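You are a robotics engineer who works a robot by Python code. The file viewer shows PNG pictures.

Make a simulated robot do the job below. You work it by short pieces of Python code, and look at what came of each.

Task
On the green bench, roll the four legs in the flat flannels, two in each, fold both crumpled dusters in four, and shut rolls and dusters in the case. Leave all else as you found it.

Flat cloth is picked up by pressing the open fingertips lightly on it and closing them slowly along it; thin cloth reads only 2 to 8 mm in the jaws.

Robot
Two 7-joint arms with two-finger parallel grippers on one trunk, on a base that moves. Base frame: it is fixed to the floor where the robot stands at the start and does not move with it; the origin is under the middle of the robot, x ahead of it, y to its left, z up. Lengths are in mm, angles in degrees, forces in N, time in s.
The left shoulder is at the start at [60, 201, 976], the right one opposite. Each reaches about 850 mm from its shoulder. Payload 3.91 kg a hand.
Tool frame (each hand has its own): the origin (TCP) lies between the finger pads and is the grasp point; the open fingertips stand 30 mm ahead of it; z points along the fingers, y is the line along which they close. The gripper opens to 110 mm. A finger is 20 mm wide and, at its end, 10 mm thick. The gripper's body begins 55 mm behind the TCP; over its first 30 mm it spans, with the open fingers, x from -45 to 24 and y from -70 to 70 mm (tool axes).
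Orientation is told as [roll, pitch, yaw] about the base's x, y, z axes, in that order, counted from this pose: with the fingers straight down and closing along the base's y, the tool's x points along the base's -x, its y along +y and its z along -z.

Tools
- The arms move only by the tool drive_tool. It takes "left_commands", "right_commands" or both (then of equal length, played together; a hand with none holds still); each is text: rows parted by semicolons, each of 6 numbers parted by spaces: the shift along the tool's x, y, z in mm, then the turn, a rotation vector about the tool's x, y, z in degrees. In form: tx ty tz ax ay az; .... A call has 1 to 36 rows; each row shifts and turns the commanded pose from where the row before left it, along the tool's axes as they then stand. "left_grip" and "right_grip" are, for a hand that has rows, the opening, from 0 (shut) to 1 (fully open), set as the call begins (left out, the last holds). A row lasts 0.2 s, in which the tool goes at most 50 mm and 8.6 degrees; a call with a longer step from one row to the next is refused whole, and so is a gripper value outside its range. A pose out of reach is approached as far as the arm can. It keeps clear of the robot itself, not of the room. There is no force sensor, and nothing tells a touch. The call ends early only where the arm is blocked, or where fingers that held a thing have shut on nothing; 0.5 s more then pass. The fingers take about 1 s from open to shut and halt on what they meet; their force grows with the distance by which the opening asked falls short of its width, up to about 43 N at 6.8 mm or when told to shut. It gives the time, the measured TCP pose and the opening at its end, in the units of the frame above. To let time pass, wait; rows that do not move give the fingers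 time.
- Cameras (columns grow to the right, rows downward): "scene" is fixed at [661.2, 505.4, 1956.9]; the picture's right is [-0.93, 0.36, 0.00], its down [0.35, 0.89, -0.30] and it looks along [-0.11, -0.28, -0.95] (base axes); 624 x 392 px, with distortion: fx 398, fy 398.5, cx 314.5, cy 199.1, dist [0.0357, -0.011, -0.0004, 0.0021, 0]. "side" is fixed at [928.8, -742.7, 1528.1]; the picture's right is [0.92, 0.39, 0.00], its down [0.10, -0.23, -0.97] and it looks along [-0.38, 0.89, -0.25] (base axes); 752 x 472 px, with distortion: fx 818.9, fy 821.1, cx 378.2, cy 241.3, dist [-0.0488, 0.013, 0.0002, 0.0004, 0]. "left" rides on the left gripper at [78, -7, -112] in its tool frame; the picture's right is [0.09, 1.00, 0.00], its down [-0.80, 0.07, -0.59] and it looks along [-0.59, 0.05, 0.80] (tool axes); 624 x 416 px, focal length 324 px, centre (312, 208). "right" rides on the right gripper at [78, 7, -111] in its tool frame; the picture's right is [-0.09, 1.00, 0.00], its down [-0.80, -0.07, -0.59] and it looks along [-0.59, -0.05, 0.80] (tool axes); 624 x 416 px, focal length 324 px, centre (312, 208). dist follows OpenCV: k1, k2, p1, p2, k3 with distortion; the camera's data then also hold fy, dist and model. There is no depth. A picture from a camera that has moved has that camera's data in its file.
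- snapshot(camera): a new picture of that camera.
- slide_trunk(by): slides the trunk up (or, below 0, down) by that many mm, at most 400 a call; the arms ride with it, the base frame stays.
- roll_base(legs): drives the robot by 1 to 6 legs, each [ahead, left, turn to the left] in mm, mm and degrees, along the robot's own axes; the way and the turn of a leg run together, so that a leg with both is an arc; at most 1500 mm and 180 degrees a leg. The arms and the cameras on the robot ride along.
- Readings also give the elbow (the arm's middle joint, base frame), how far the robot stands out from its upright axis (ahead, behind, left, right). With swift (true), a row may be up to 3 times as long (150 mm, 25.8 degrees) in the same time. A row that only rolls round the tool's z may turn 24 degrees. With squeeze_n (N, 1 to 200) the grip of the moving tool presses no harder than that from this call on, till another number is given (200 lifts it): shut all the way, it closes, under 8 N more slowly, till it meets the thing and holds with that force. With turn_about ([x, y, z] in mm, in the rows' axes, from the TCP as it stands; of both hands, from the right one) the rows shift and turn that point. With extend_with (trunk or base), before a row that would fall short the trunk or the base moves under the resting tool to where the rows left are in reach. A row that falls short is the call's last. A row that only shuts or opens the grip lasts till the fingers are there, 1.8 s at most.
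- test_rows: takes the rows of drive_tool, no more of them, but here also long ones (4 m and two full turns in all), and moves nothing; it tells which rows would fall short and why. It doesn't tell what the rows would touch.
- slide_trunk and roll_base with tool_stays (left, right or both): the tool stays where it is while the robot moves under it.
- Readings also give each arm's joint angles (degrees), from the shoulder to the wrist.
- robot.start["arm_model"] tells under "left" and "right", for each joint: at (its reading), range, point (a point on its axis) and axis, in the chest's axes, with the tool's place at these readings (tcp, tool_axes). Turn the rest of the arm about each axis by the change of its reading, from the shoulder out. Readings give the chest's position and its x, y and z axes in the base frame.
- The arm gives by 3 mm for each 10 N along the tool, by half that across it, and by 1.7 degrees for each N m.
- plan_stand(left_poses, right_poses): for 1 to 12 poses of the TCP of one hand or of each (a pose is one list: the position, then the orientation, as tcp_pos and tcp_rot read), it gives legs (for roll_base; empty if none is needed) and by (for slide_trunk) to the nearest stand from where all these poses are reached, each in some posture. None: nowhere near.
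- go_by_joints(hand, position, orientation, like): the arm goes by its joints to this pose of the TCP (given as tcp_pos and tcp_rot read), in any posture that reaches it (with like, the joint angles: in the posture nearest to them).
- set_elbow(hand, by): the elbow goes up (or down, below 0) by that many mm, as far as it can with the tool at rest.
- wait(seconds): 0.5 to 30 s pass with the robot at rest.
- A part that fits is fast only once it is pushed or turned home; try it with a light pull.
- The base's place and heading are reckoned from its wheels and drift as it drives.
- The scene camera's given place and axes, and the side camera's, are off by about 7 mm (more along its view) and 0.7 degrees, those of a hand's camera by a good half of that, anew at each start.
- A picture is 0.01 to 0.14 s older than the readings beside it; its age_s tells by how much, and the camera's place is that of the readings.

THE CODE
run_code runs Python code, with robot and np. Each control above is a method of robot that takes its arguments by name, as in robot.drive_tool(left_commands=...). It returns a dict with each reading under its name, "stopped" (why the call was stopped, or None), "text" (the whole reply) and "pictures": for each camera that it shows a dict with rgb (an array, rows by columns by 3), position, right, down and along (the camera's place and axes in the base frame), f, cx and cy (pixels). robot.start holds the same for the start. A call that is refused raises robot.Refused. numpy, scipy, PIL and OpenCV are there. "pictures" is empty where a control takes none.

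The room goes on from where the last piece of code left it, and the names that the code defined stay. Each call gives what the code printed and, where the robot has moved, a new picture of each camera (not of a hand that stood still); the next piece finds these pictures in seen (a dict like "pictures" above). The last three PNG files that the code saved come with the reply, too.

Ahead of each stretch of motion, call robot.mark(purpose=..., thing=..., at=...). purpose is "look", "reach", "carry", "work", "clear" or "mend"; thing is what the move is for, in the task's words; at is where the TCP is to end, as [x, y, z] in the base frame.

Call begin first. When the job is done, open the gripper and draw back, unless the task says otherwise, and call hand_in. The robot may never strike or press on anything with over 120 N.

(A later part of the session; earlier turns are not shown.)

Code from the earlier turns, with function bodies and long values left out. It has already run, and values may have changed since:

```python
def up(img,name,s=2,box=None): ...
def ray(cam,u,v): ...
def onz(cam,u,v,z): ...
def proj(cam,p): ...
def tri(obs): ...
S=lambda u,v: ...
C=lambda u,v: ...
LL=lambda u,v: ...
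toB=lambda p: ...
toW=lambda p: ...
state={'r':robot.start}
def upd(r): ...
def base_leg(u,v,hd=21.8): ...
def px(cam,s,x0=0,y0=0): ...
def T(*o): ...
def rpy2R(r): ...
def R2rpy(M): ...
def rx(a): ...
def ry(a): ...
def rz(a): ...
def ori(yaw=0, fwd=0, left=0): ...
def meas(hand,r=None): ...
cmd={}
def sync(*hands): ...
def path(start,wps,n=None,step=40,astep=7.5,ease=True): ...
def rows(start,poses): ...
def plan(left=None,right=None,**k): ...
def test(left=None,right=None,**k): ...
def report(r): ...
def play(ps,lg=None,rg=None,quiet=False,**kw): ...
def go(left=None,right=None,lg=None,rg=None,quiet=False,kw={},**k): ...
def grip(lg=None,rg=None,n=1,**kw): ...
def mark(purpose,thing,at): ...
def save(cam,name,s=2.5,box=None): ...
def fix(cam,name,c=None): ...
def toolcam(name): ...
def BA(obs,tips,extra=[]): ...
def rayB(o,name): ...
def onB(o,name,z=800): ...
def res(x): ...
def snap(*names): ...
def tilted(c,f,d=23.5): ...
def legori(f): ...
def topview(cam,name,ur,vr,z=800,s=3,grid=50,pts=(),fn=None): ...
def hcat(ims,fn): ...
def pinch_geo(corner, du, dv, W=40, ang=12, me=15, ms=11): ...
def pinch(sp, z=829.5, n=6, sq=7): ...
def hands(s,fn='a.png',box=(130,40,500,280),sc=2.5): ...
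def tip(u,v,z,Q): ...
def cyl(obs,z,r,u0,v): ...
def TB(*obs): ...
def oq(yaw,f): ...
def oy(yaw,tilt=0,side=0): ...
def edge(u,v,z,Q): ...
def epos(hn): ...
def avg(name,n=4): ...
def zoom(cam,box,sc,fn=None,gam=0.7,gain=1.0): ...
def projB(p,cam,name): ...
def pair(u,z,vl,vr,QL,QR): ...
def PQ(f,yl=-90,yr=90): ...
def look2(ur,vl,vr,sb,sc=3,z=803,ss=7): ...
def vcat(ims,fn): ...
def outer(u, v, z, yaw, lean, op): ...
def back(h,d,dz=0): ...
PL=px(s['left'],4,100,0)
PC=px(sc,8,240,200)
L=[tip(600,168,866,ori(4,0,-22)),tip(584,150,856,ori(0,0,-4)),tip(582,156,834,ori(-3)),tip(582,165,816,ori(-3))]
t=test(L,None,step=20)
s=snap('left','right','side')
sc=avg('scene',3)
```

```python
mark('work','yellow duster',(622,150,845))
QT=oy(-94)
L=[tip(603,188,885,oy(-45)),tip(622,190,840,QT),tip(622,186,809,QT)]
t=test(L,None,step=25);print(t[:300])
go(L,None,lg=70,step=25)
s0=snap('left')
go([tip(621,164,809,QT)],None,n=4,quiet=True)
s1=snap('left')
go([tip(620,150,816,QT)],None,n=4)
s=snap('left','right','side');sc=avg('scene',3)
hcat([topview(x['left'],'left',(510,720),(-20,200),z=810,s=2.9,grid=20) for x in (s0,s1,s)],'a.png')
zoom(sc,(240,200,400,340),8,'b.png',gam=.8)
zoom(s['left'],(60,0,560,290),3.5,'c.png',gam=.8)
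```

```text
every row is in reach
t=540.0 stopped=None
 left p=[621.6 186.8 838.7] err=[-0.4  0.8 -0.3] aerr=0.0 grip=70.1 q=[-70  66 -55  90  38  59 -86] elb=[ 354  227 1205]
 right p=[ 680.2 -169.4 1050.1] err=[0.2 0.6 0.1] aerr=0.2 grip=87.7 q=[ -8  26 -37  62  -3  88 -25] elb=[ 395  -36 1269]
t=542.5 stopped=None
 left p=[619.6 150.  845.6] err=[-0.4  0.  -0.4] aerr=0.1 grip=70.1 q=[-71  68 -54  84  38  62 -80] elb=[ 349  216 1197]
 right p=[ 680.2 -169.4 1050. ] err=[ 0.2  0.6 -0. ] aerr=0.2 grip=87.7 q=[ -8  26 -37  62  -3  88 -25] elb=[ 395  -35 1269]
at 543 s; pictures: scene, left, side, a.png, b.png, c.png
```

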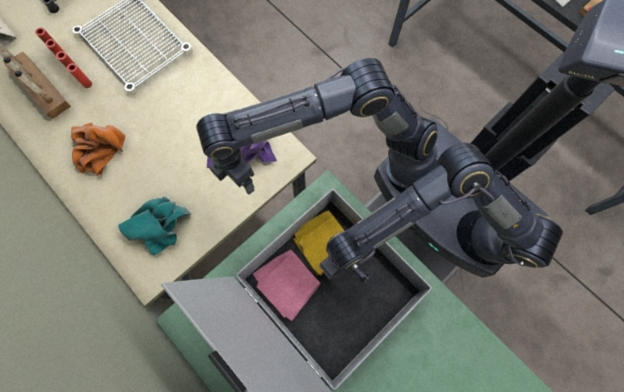

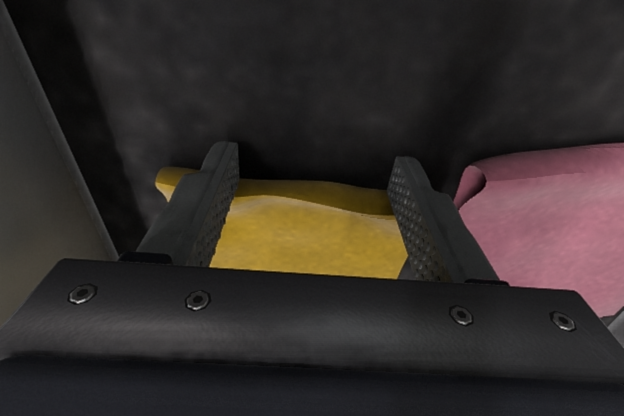

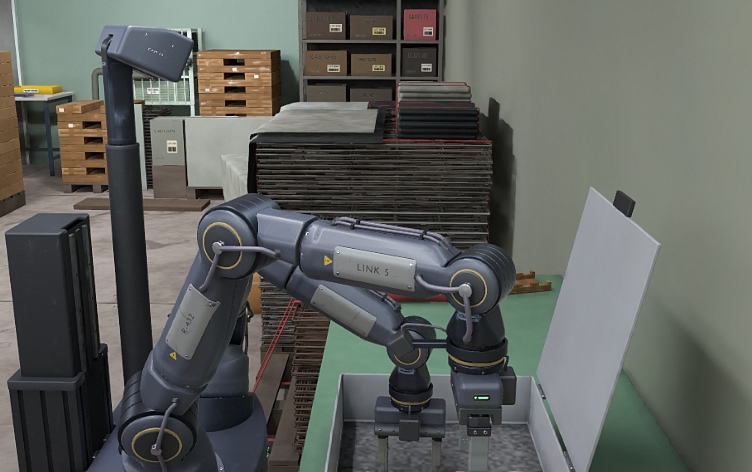

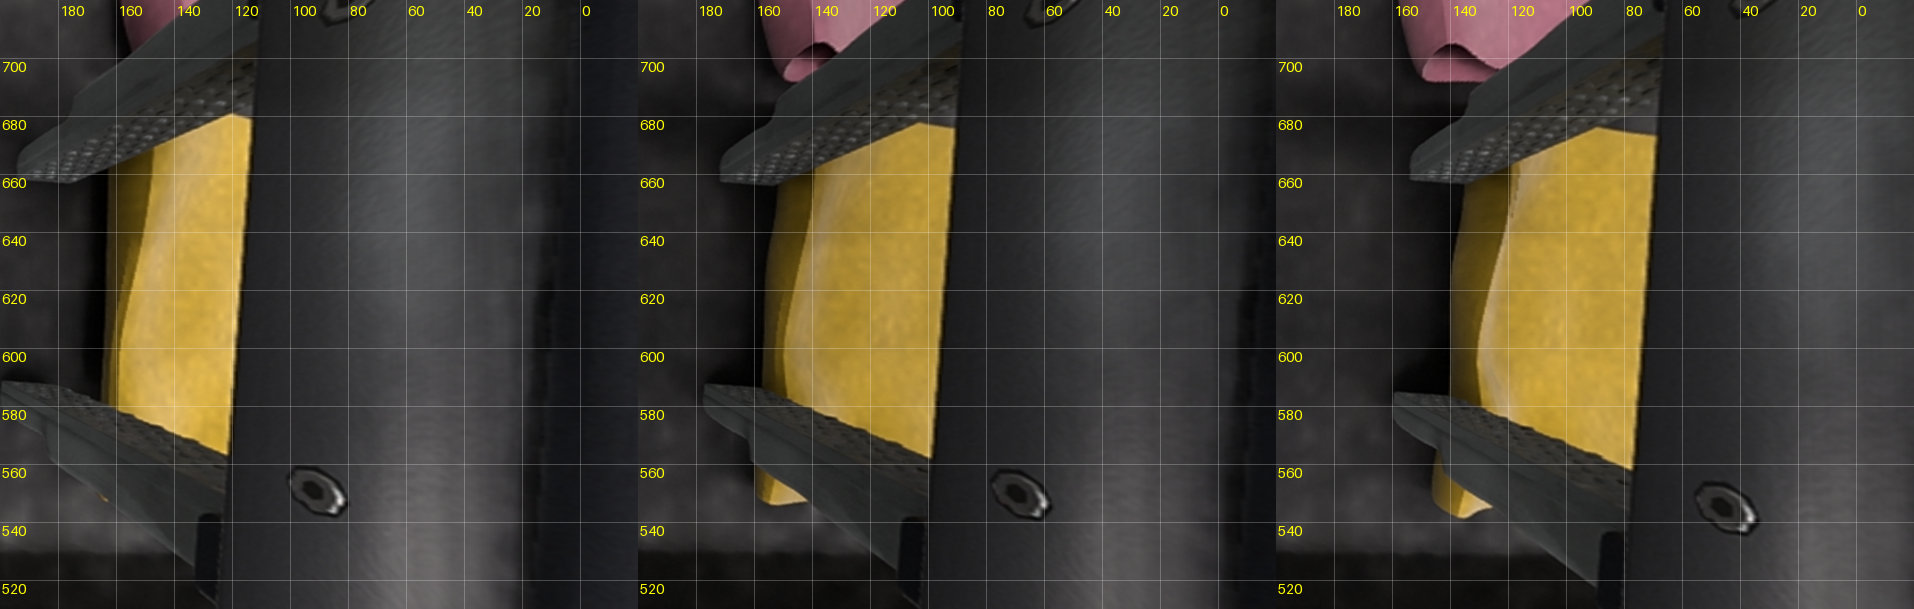

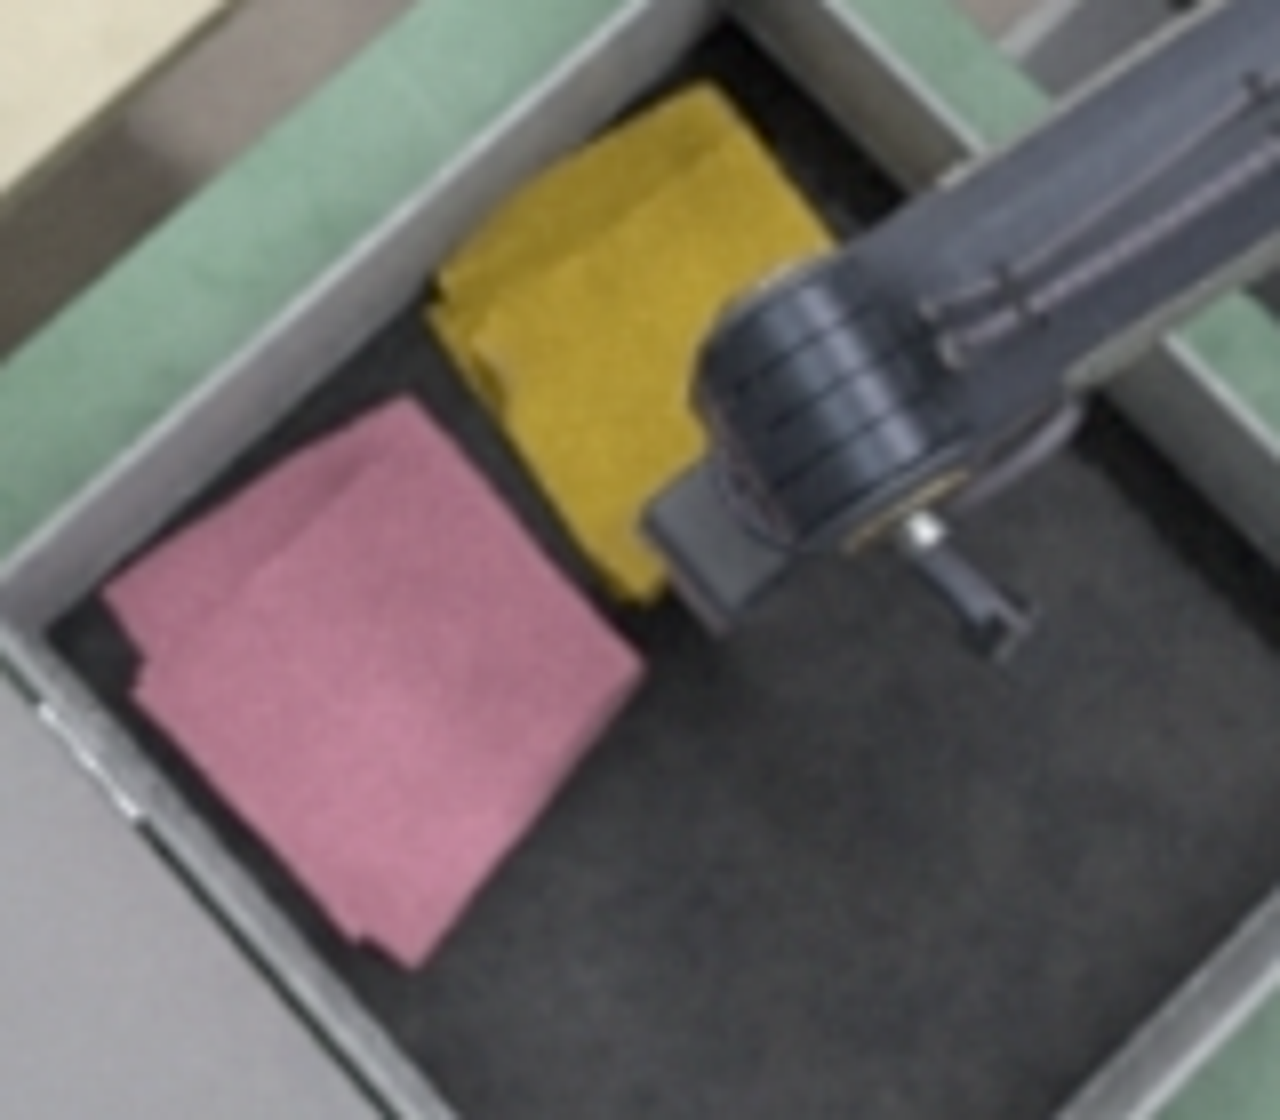

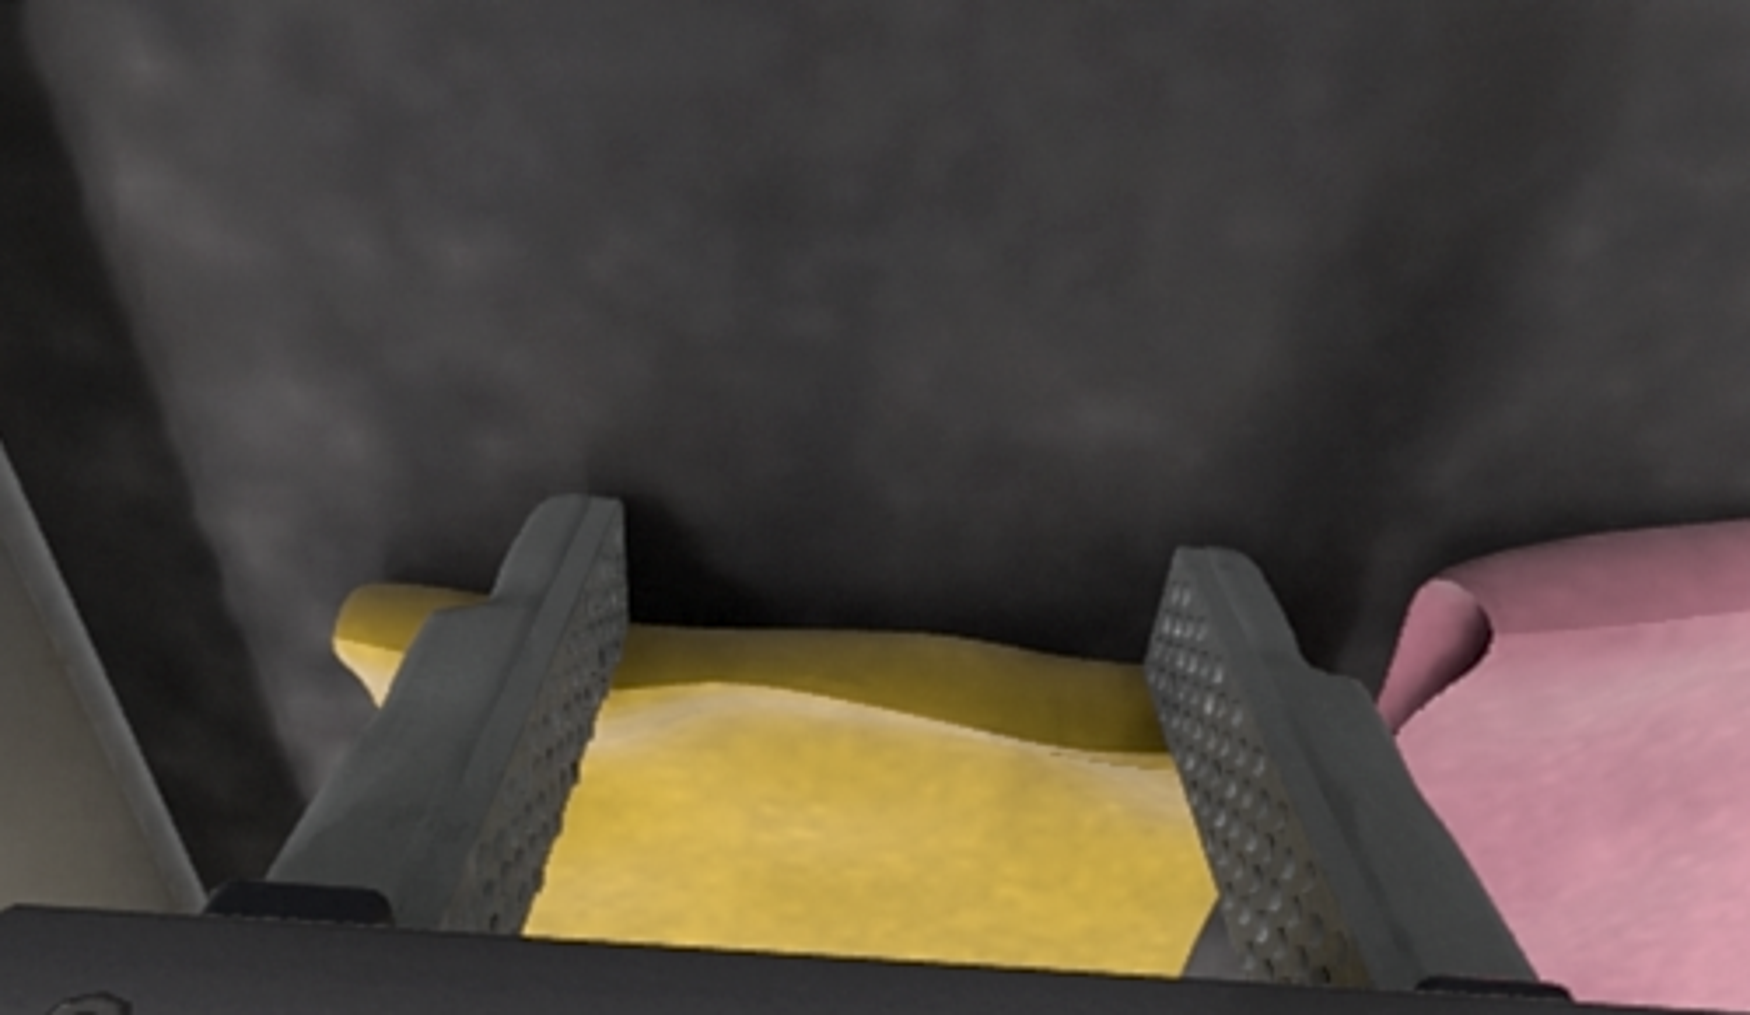

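```python
report(state['r'])
print(cmd)
```

```text
t=542.5 stopped=None
 left p=[619.6 150.  845.6] err=[-0.4  0.  -0.4] aerr=0.1 grip=70.1 q=[-71  68 -54  84  38  62 -80] elb=[ 349  216 1197]
 right p=[ 680.2 -169.4 1050. ] err=[ 0.2  0.6 -0. ] aerr=0.2 grip=87.7 q=[ -8  26 -37  62  -3  88 -25] elb=[ 395  -35 1269]
{'left': (array([620., 150., 846.]), array([[ 0.1,  1. ,  0. ],
       [ 1. , -0.1,  0. ],
       [ 0. ,  0. , -1. ]])), 'right': (array([ 680., -170., 1050.]), array([[-1., -0.,  0.],
       [-0.,  1.,  0.],
       [-0.,  0., -1.]]))}
at 543 s; pictures: none, as the robot has not moved
```

```python
mark('clear','yellow duster',(630,200,1010))
Q=oy(-94)
r=go(left=[tip(620,165,830,Q),tip(625,190,900,Q),tip(630,200,980,Q)])
s=snap('left')
zoom(avg('scene',3),(220,180,440,392),6,'a.png')
topview(s['left'],'left',(490,870),(-30,370),z=815,s=3,grid=50,fn='b.png')
```

```text
t=544.2 stopped=None
 left p=[ 629.8  201.  1010. ] err=[-0.2  1.   0. ] aerr=0.1 grip=70.1 q=[-73  54 -64  76  28  83 -80] elb=[ 327  275 1254]
 right p=[ 680.2 -169.4 1050. ] err=[ 0.2  0.6 -0. ] aerr=0.2 grip=87.7 q=[ -8  26 -37  62  -3  88 -25] elb=[ 395  -35 1268]
at 544 s; pictures: scene, left, side, a.png, b.png
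```

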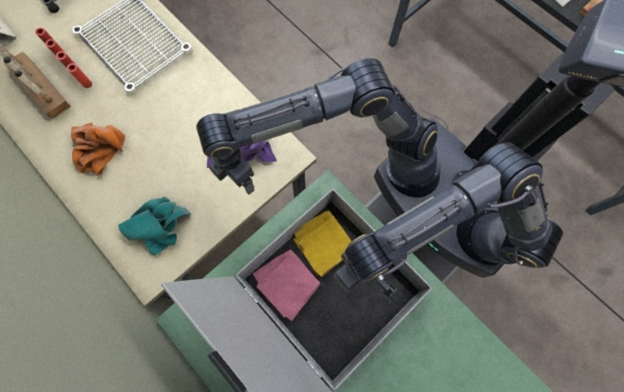

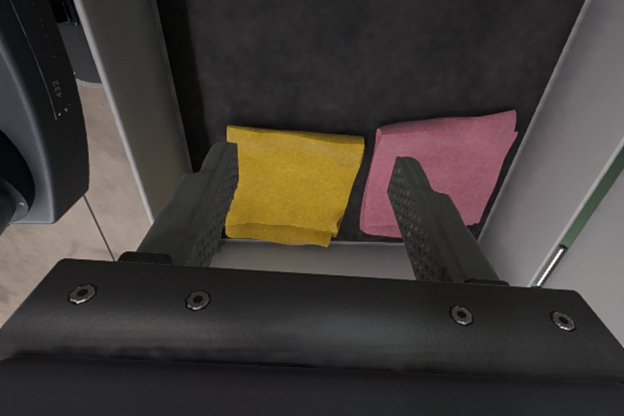

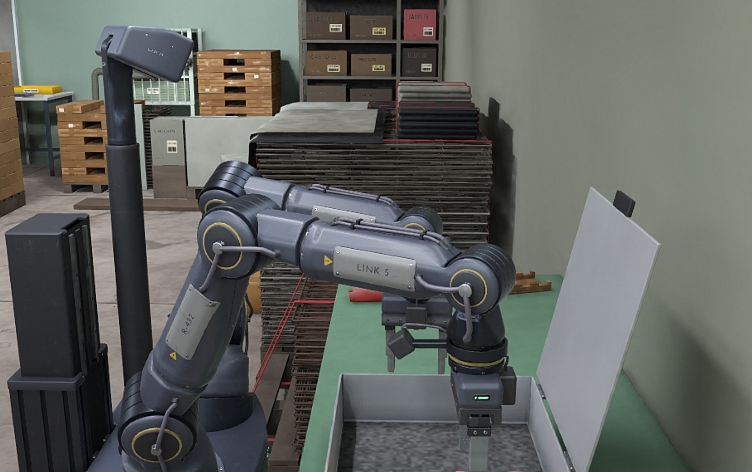

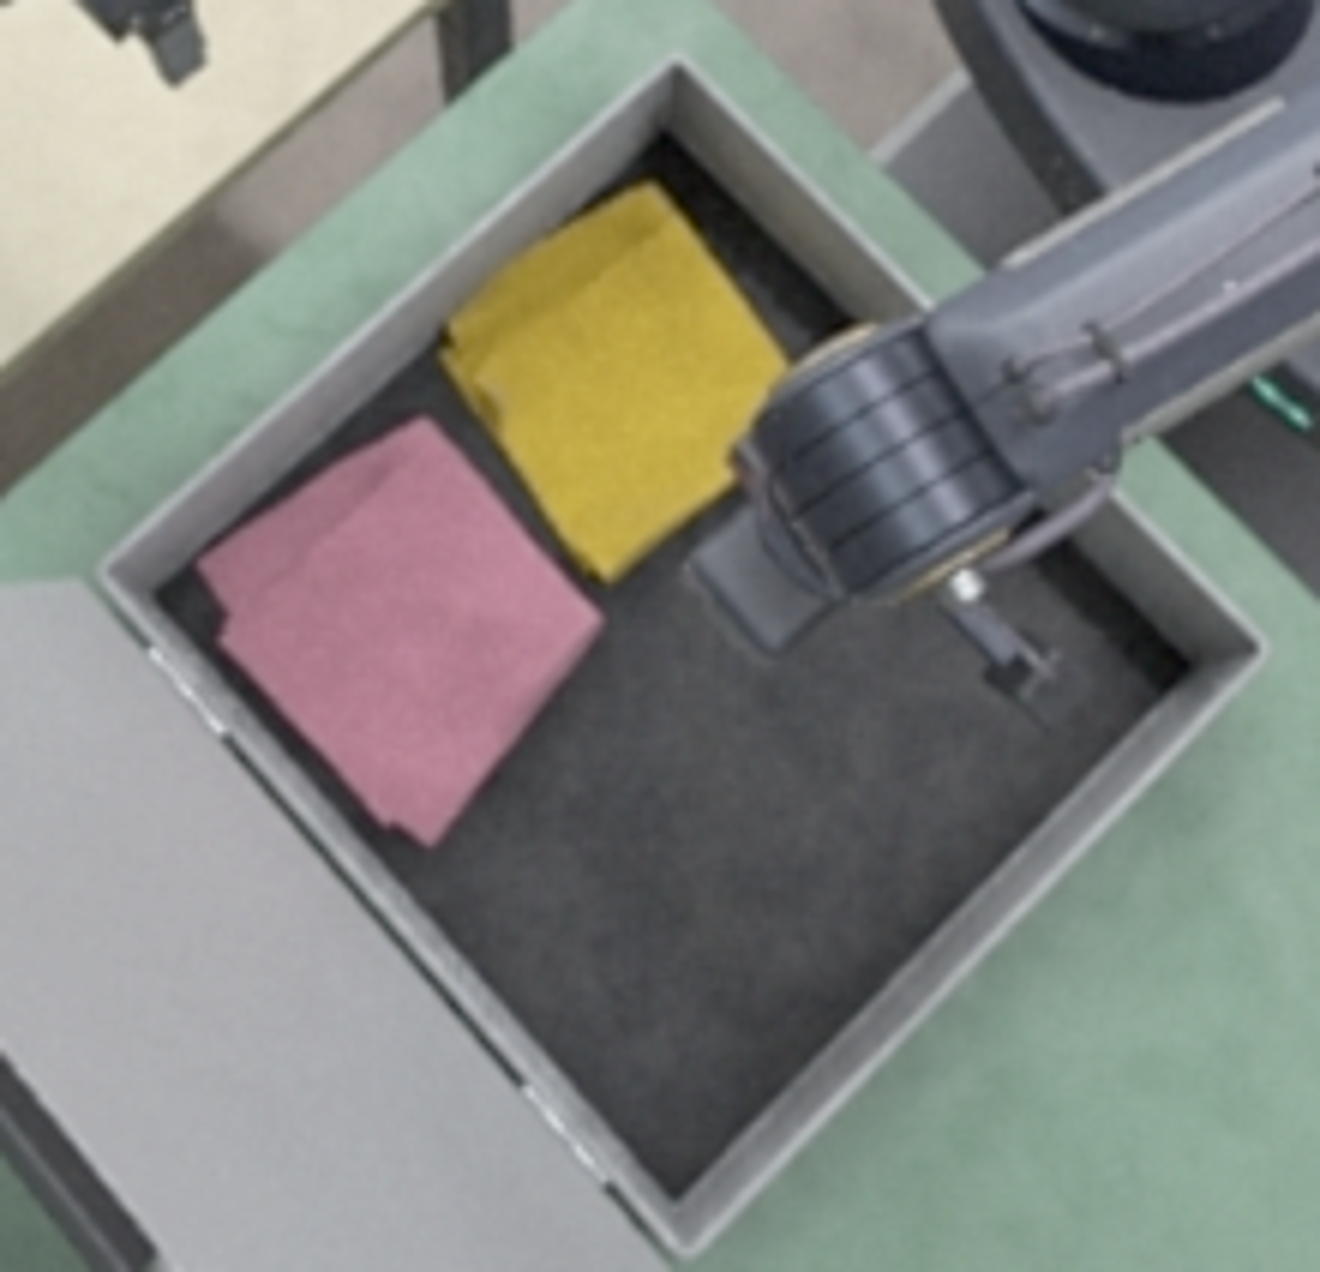

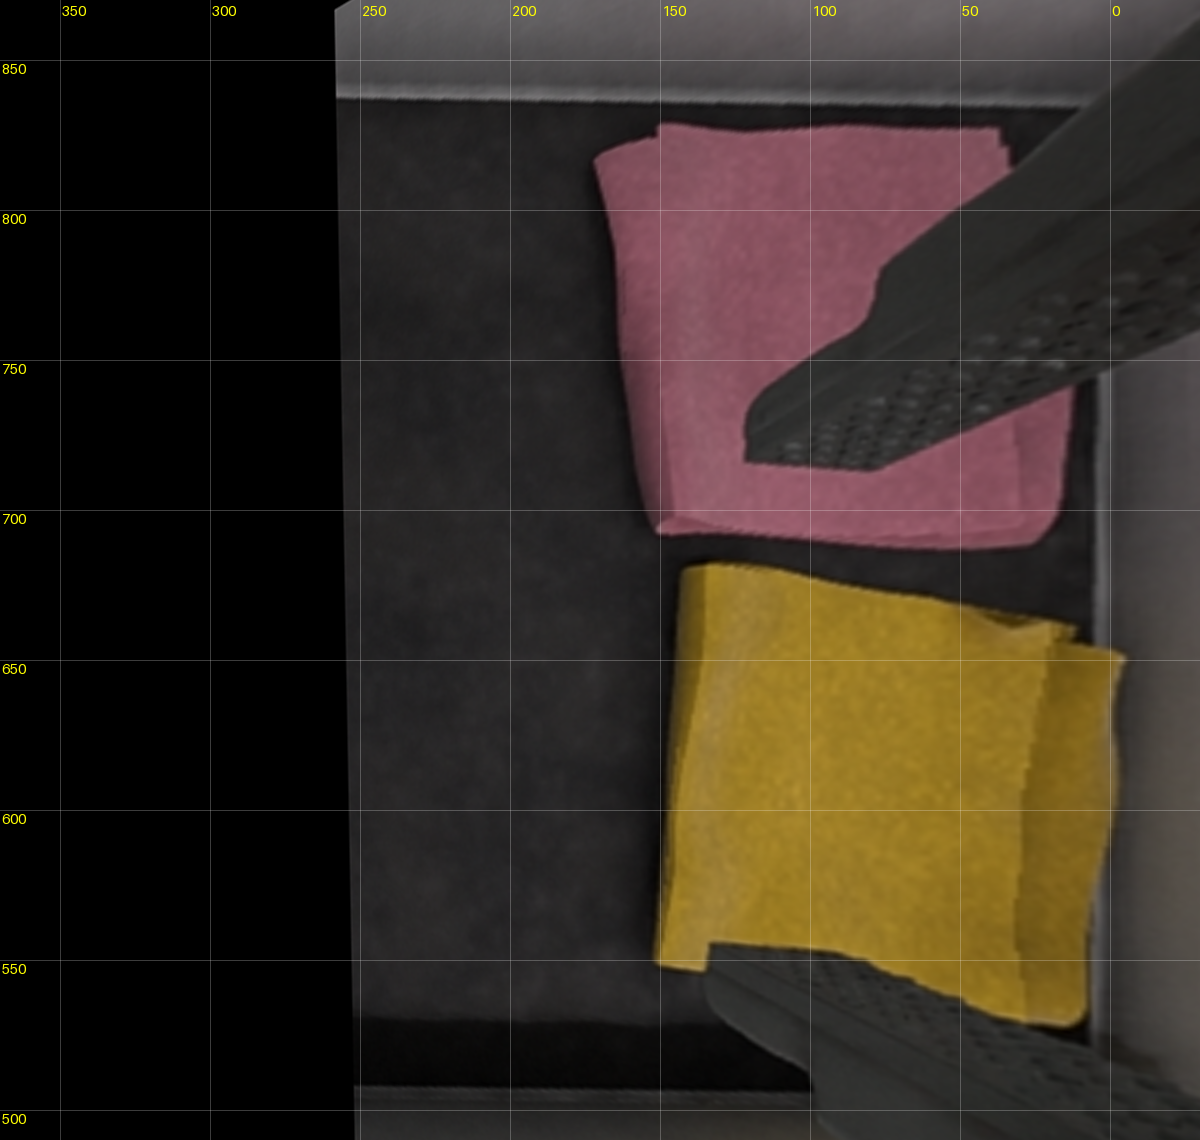

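```python
c=avg('left',4)
zoom(c,(200,95,530,265),5.5,'a.png',gam=.8)
zoom(avg('side',3),(320,240,580,340),7,'b.png',gam=.9)
```

```text
at 544 s; pictures: a.png, b.png
```

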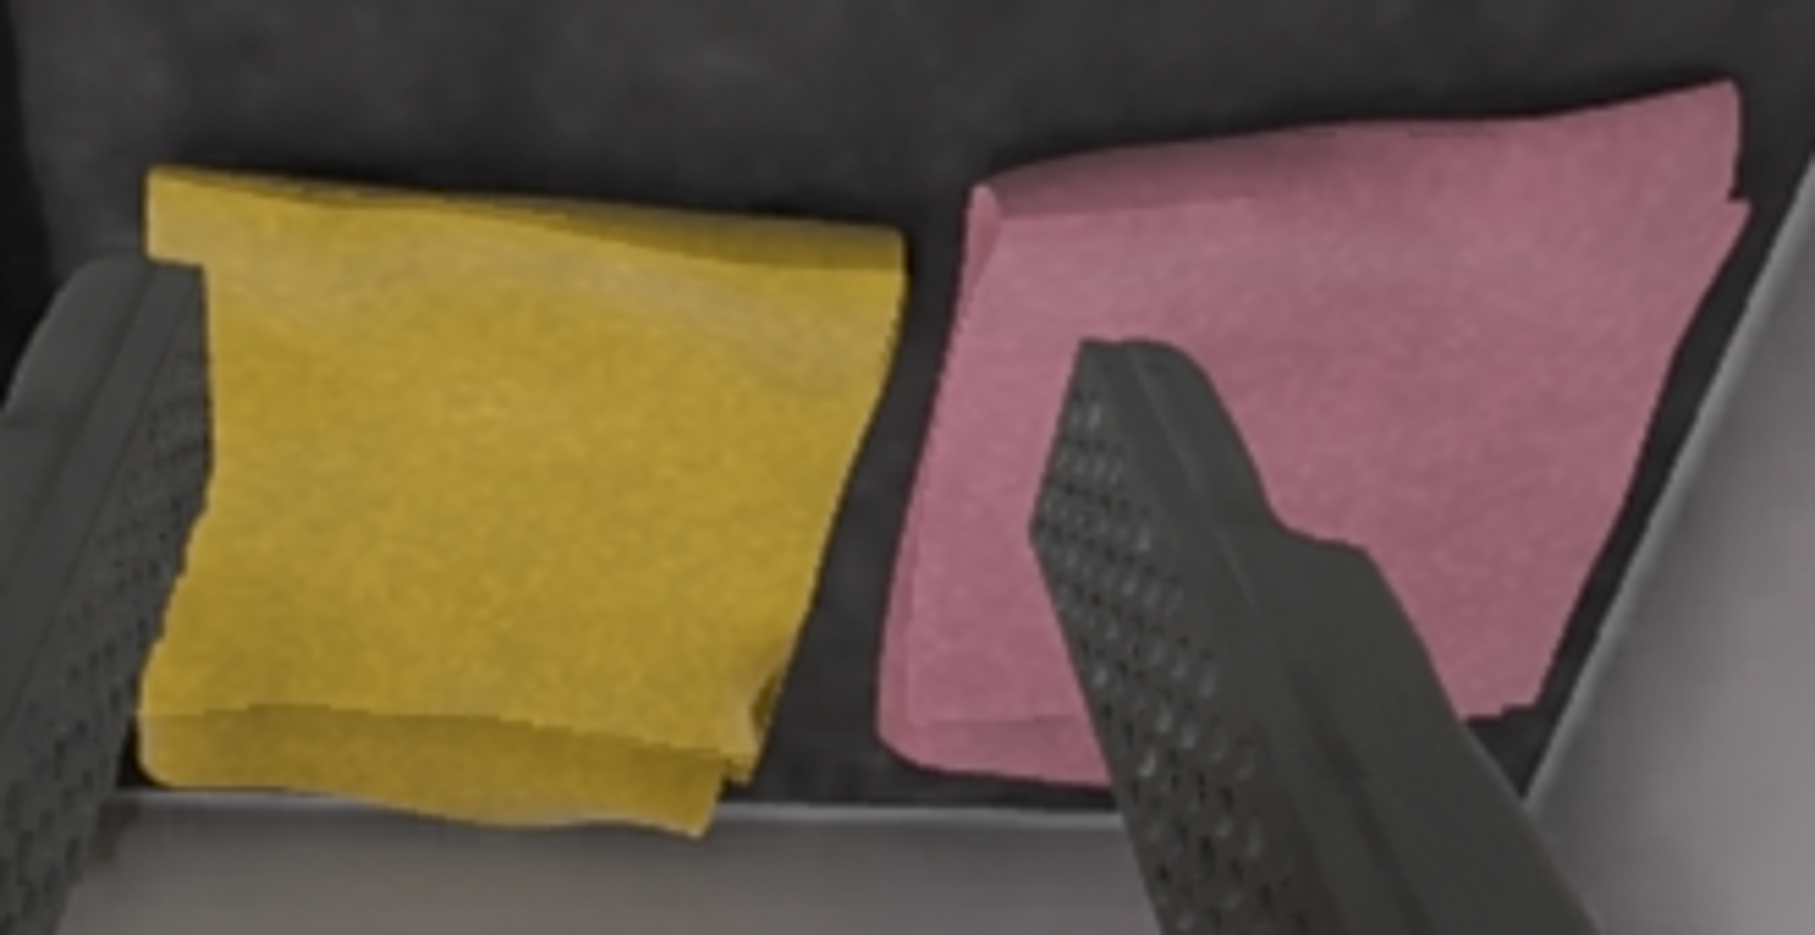

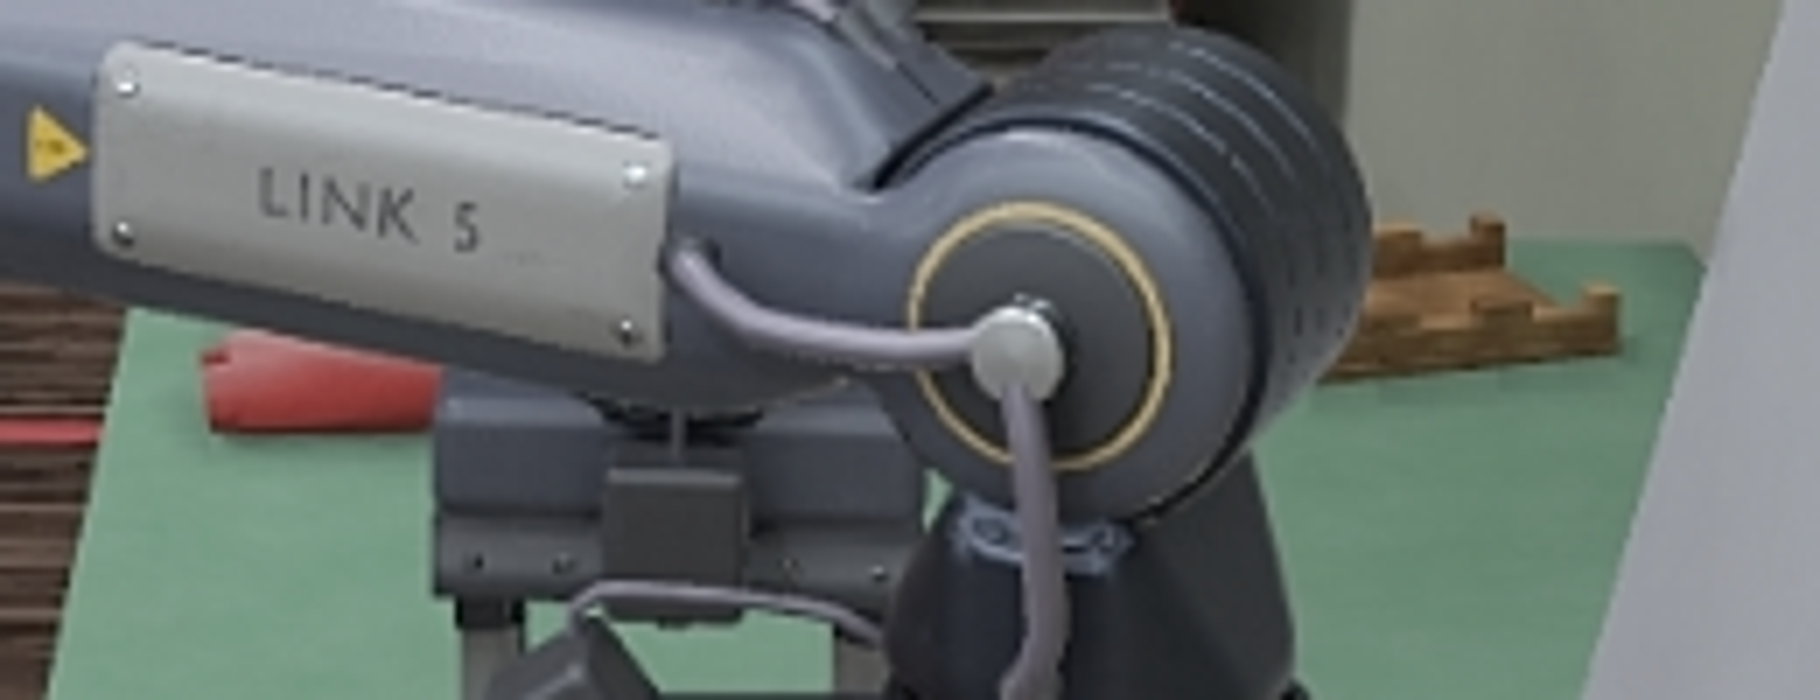

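```python
r=state['r']
print({k:v for k,v in r.items() if k not in('pictures','text')})
Q=ori(0)
for bv in (900,950):
    d=bv-246.6
    print(bv,test([tip(630,1270-d,960,Q),tip(630,1270-d,960,Q)],[tip(630,1083-d,940,Q),tip(630,1083-d,805,Q)],step=45,astep=8)[:400])
```

```text
{'stopped': None, 'time_s': 544.2, 'left_tcp_pos': [510.1, 420.5, 1010.0], 'left_tcp_rot': [0.1, -0.1, -72.2], 'left_grip_width': 70.1, 'left_joint angles': [-73.1, 53.5, -64.1, 75.8, 27.8, 82.8, -80.4], 'left_elbow': [201.1, 377.0, 1254.0], 'right_tcp_pos': [694.5, 95.3, 1050.0], 'right_tcp_rot': [-0.1, -0.1, 22.1], 'right_grip_width': 87.7, 'right_joint angles': [-8.3, 26.1, -37.4, 62.2, -2.6, 87.6, -25.4], 'right_elbow': [380.0, 114.0, 1268.0], "left joints allow a turn about the tool's z of": [110.0, -270.0], 'trunk travel left (down, up)': [-420.0, 170.0], 'robot x, y, heading': [82.7, 298.7, 21.6], 'stands out': [540.0, 290.0, 290.0, 480.0], 'chest position': [83.7, 300.7, 975.7], 'chest axes': [[0.9282, 0.372, -0.0018], [-0.372, 0.9282, 0.0012], [0.0021, -0.0004, 1.0]]}
900 every row is in reach
950 every row is in reach
at 544 s; pictures: scene, side
```

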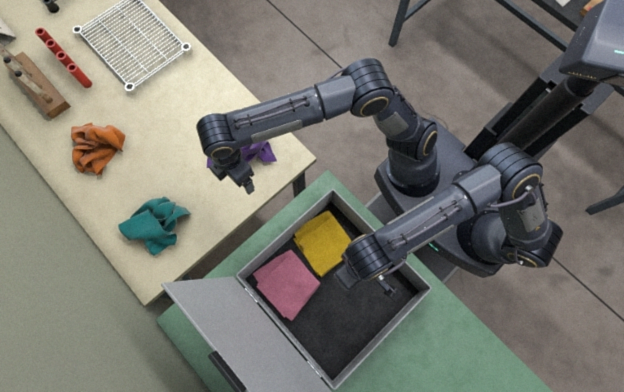

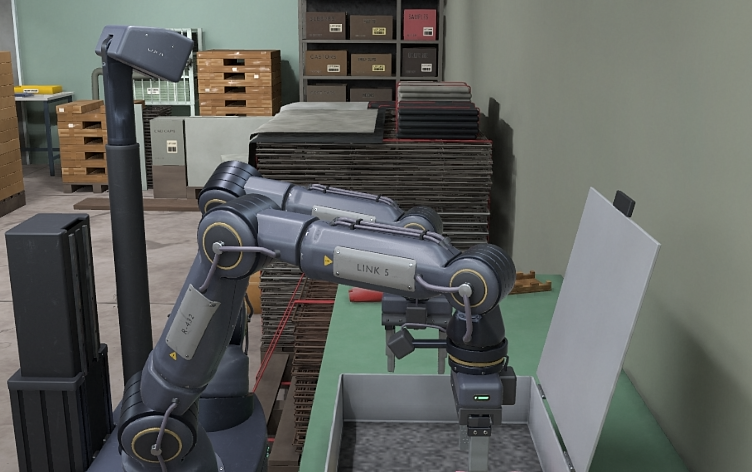

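```python
mark('reach','red roll',(630,1083,960))
leg=base_leg(188,960);print(leg)
r=upd(robot.roll_base(legs=[leg]));sync();report(r)
print(r['robot x, y, heading'],toB([*r['robot x, y, heading'][:2],0]))
Q=ori(0)
L=[tip(630,1280,970,Q)];R=[tip(630,1083,930,Q)]
print(test(L,R,step=45,astep=8)[:300])
```

```text
[-0.9584221217126199, 713.3731794553084, 0.1999999999999993]
t=548.0 stopped=None
 left p=[ 619.6  935.1 1009.9] err=[0. 0. 0.] aerr=0.0 grip=70.1 q=[-73  54 -64  76  28  83 -80] elb=[ 315 1002 1254]
 right p=[ 679.1  566.9 1050.3] err=[0. 0. 0.] aerr=0.0 grip=87.7 q=[ -8  26 -38  62  -3  88 -25] elb=[ 391  692 1268]
[-193.5, 964.9, 23.3] [178.7 967.8   0. ]
every row is in reach
at 548 s; pictures: scene, right, left, side
```

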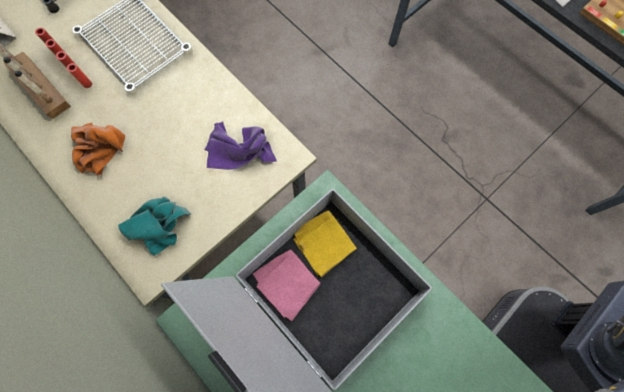

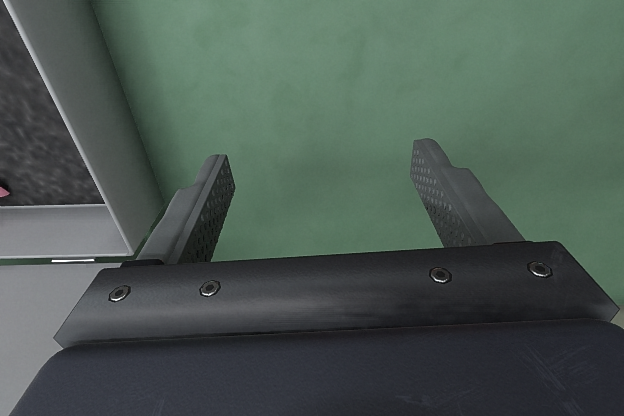

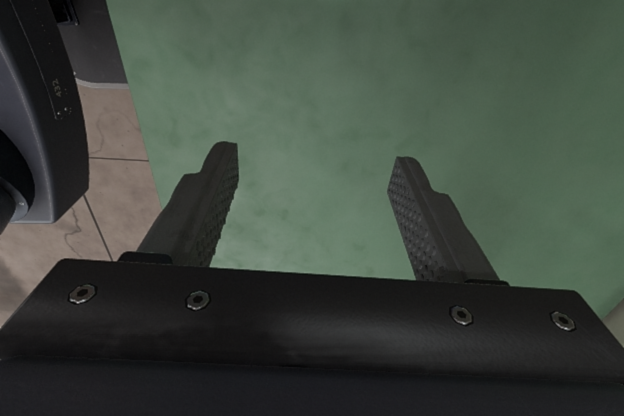

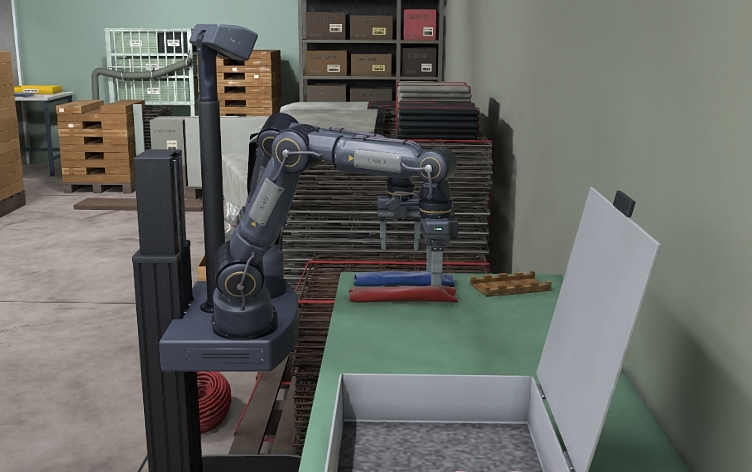

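```python
ref_scene=avg('scene',5);ref_side=avg('side',5)
mark('reach','red roll',(630,1083,960))
r=go(L,R,lg=88,rg=88,step=45,astep=8)
s=snap('left','right','side')
a=topview(s['right'],'right',(460,800),(990,1300),z=835,s=2.5,grid=20)
b=topview(s['left'],'left',(460,800),(1020,1330),z=835,s=2.5,grid=20)
hcat([b,a],'a.png');zoom(s['side'],(320,200,580,330),7,'b.png',gam=.9)
```

```text
t=551.8 stopped=None
 left p=[ 630.2 1279.4 1000.1] err=[ 0.2 -0.6  0.1] aerr=0.3 grip=88.0 q=[-50  48 -93  87  33  81 -41] elb=[ 395 1077 1254]
 right p=[ 630.9 1081.6  960.5] err=[ 0.9 -1.4  0.5] aerr=0.3 grip=87.7 q=[-54  50 -24  71   2  74  37] elb=[ 390  899 1252]
at 552 s; pictures: scene, right, left, side, a.png, b.png
```

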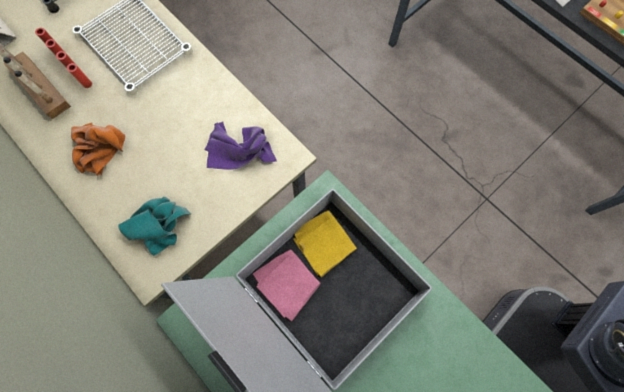

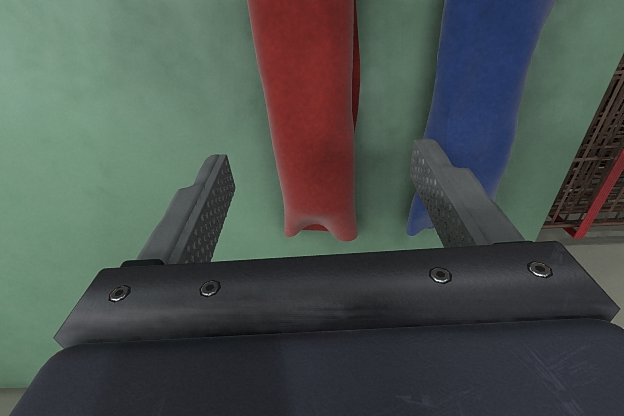

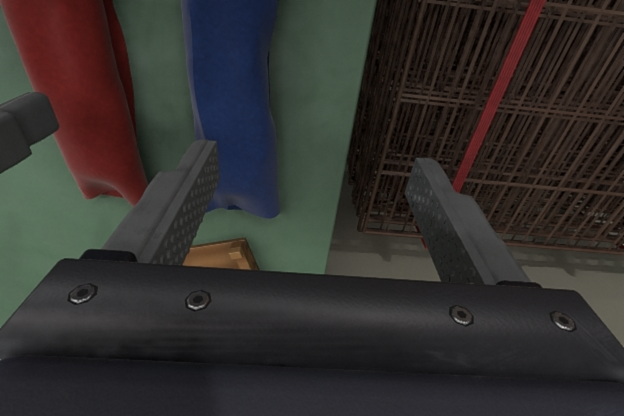

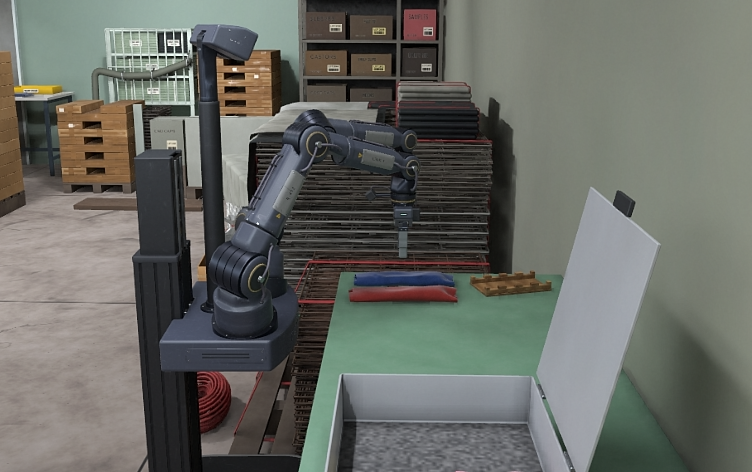

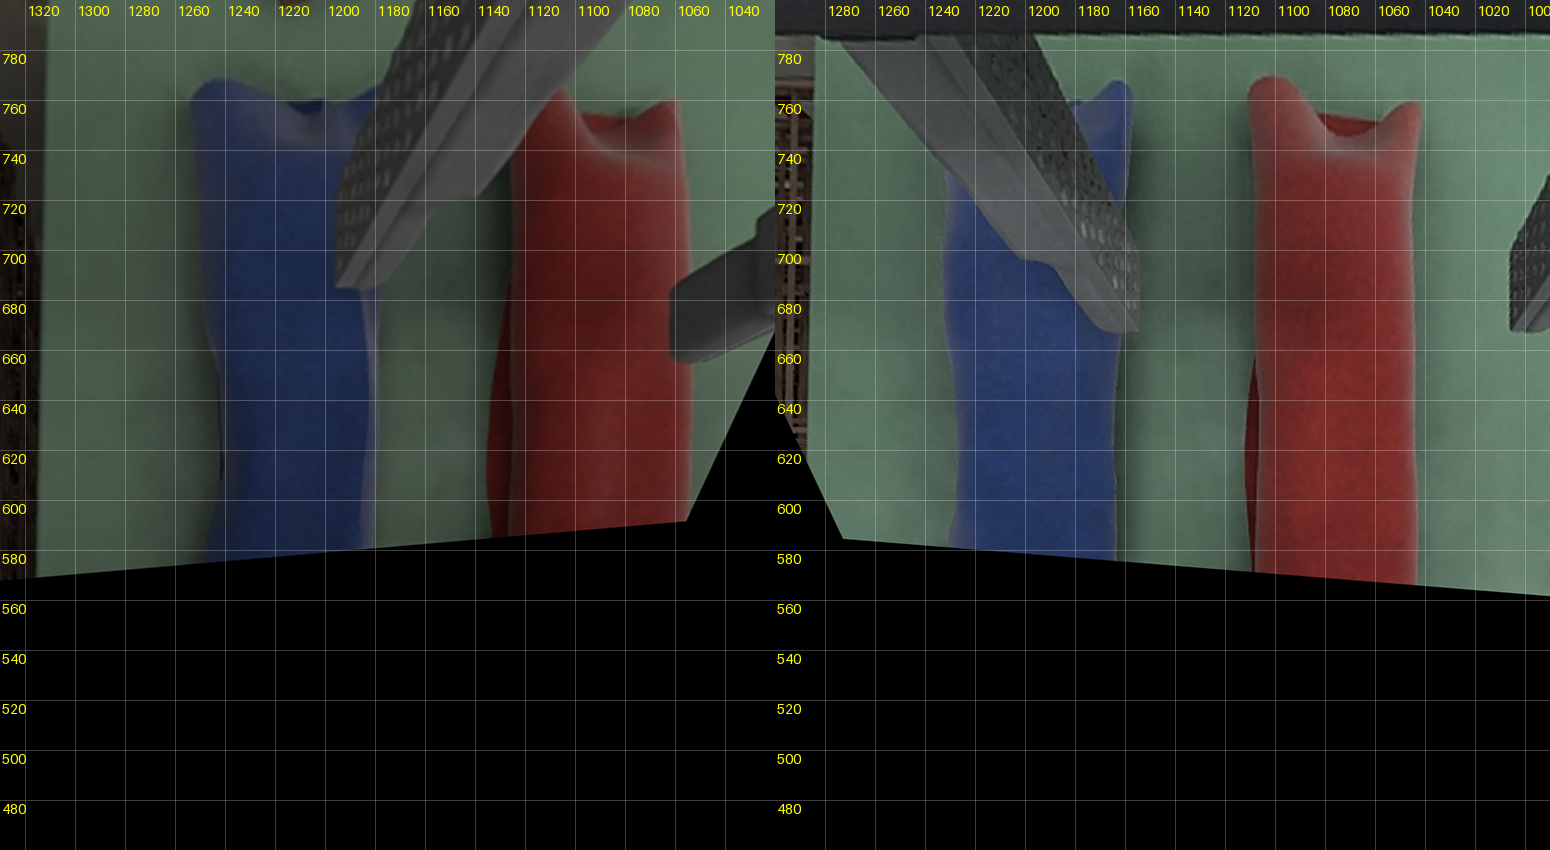

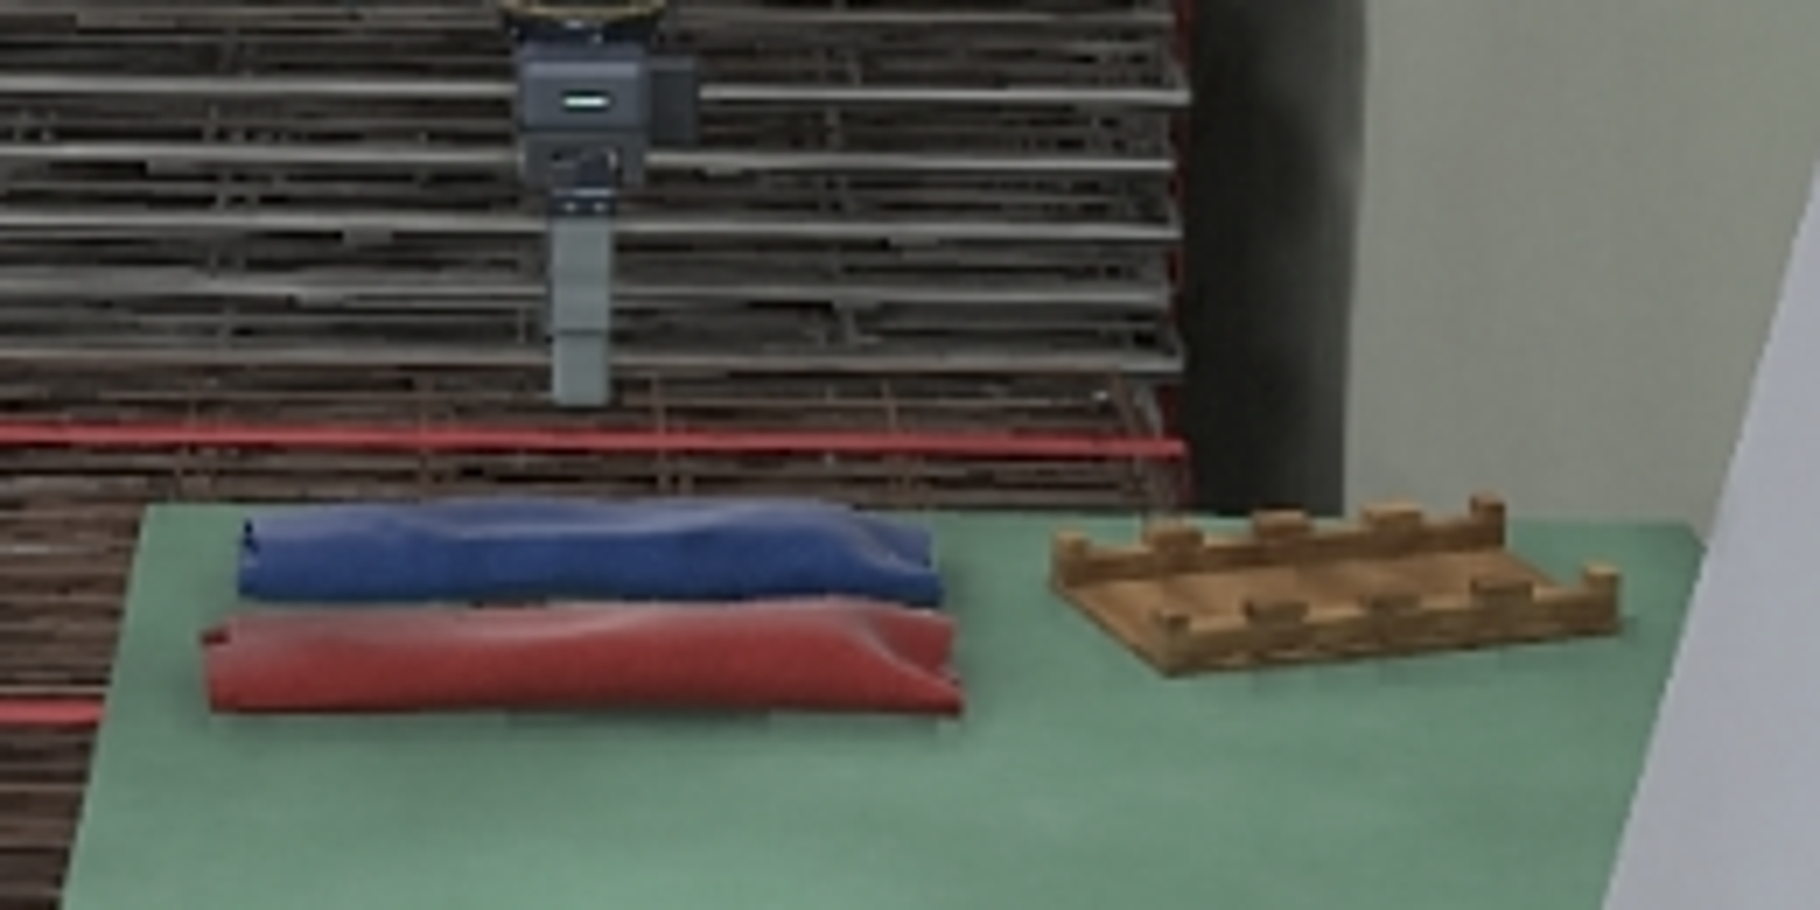

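```python
Q=ori(0)
mark('reach','red roll',(630,1077,833))
r=go(right=[tip(630,1077,870,Q),tip(630,1077,803,Q)],step=35)
s0=snap('left','right')
r=grip(rg=0,n=4,squeeze_n=22)
s=snap('left','right','side')
hcat([zoom(s0['left'],(0,0,300,260),3,gam=.6),zoom(s['left'],(0,0,300,260),3,gam=.6)],'a.png');zoom(s['side'],(320,200,580,330),7,'b.png',gam=.9)
```

```text
t=553.1 stopped=None
 left p=[ 630.2 1279.4 1000.1] err=[ 0.2 -0.6  0.1] aerr=0.3 grip=88.0 q=[-50  48 -93  87  33  81 -41] elb=[ 395 1077 1254]
 right p=[ 630.7 1075.4  833.1] err=[ 0.7 -1.6  0.1] aerr=0.2 grip=87.7 q=[-50  58 -22  81   3  55  36] elb=[ 422  923 1218]
t=555.7 stopped=None
 left p=[ 630.2 1279.4 1000.1] err=[ 0.2 -0.6  0.1] aerr=0.3 grip=88.0 q=[-50  48 -93  87  33  81 -41] elb=[ 395 1077 1254]
 right p=[ 630.5 1075.8  833.4] err=[ 0.5 -1.2  0.4] aerr=0.4 grip=55.4 q=[-50  58 -22  81   3  55  36] elb=[ 422  923 1218]
at 556 s; pictures: scene, right, side, a.png, b.png
```

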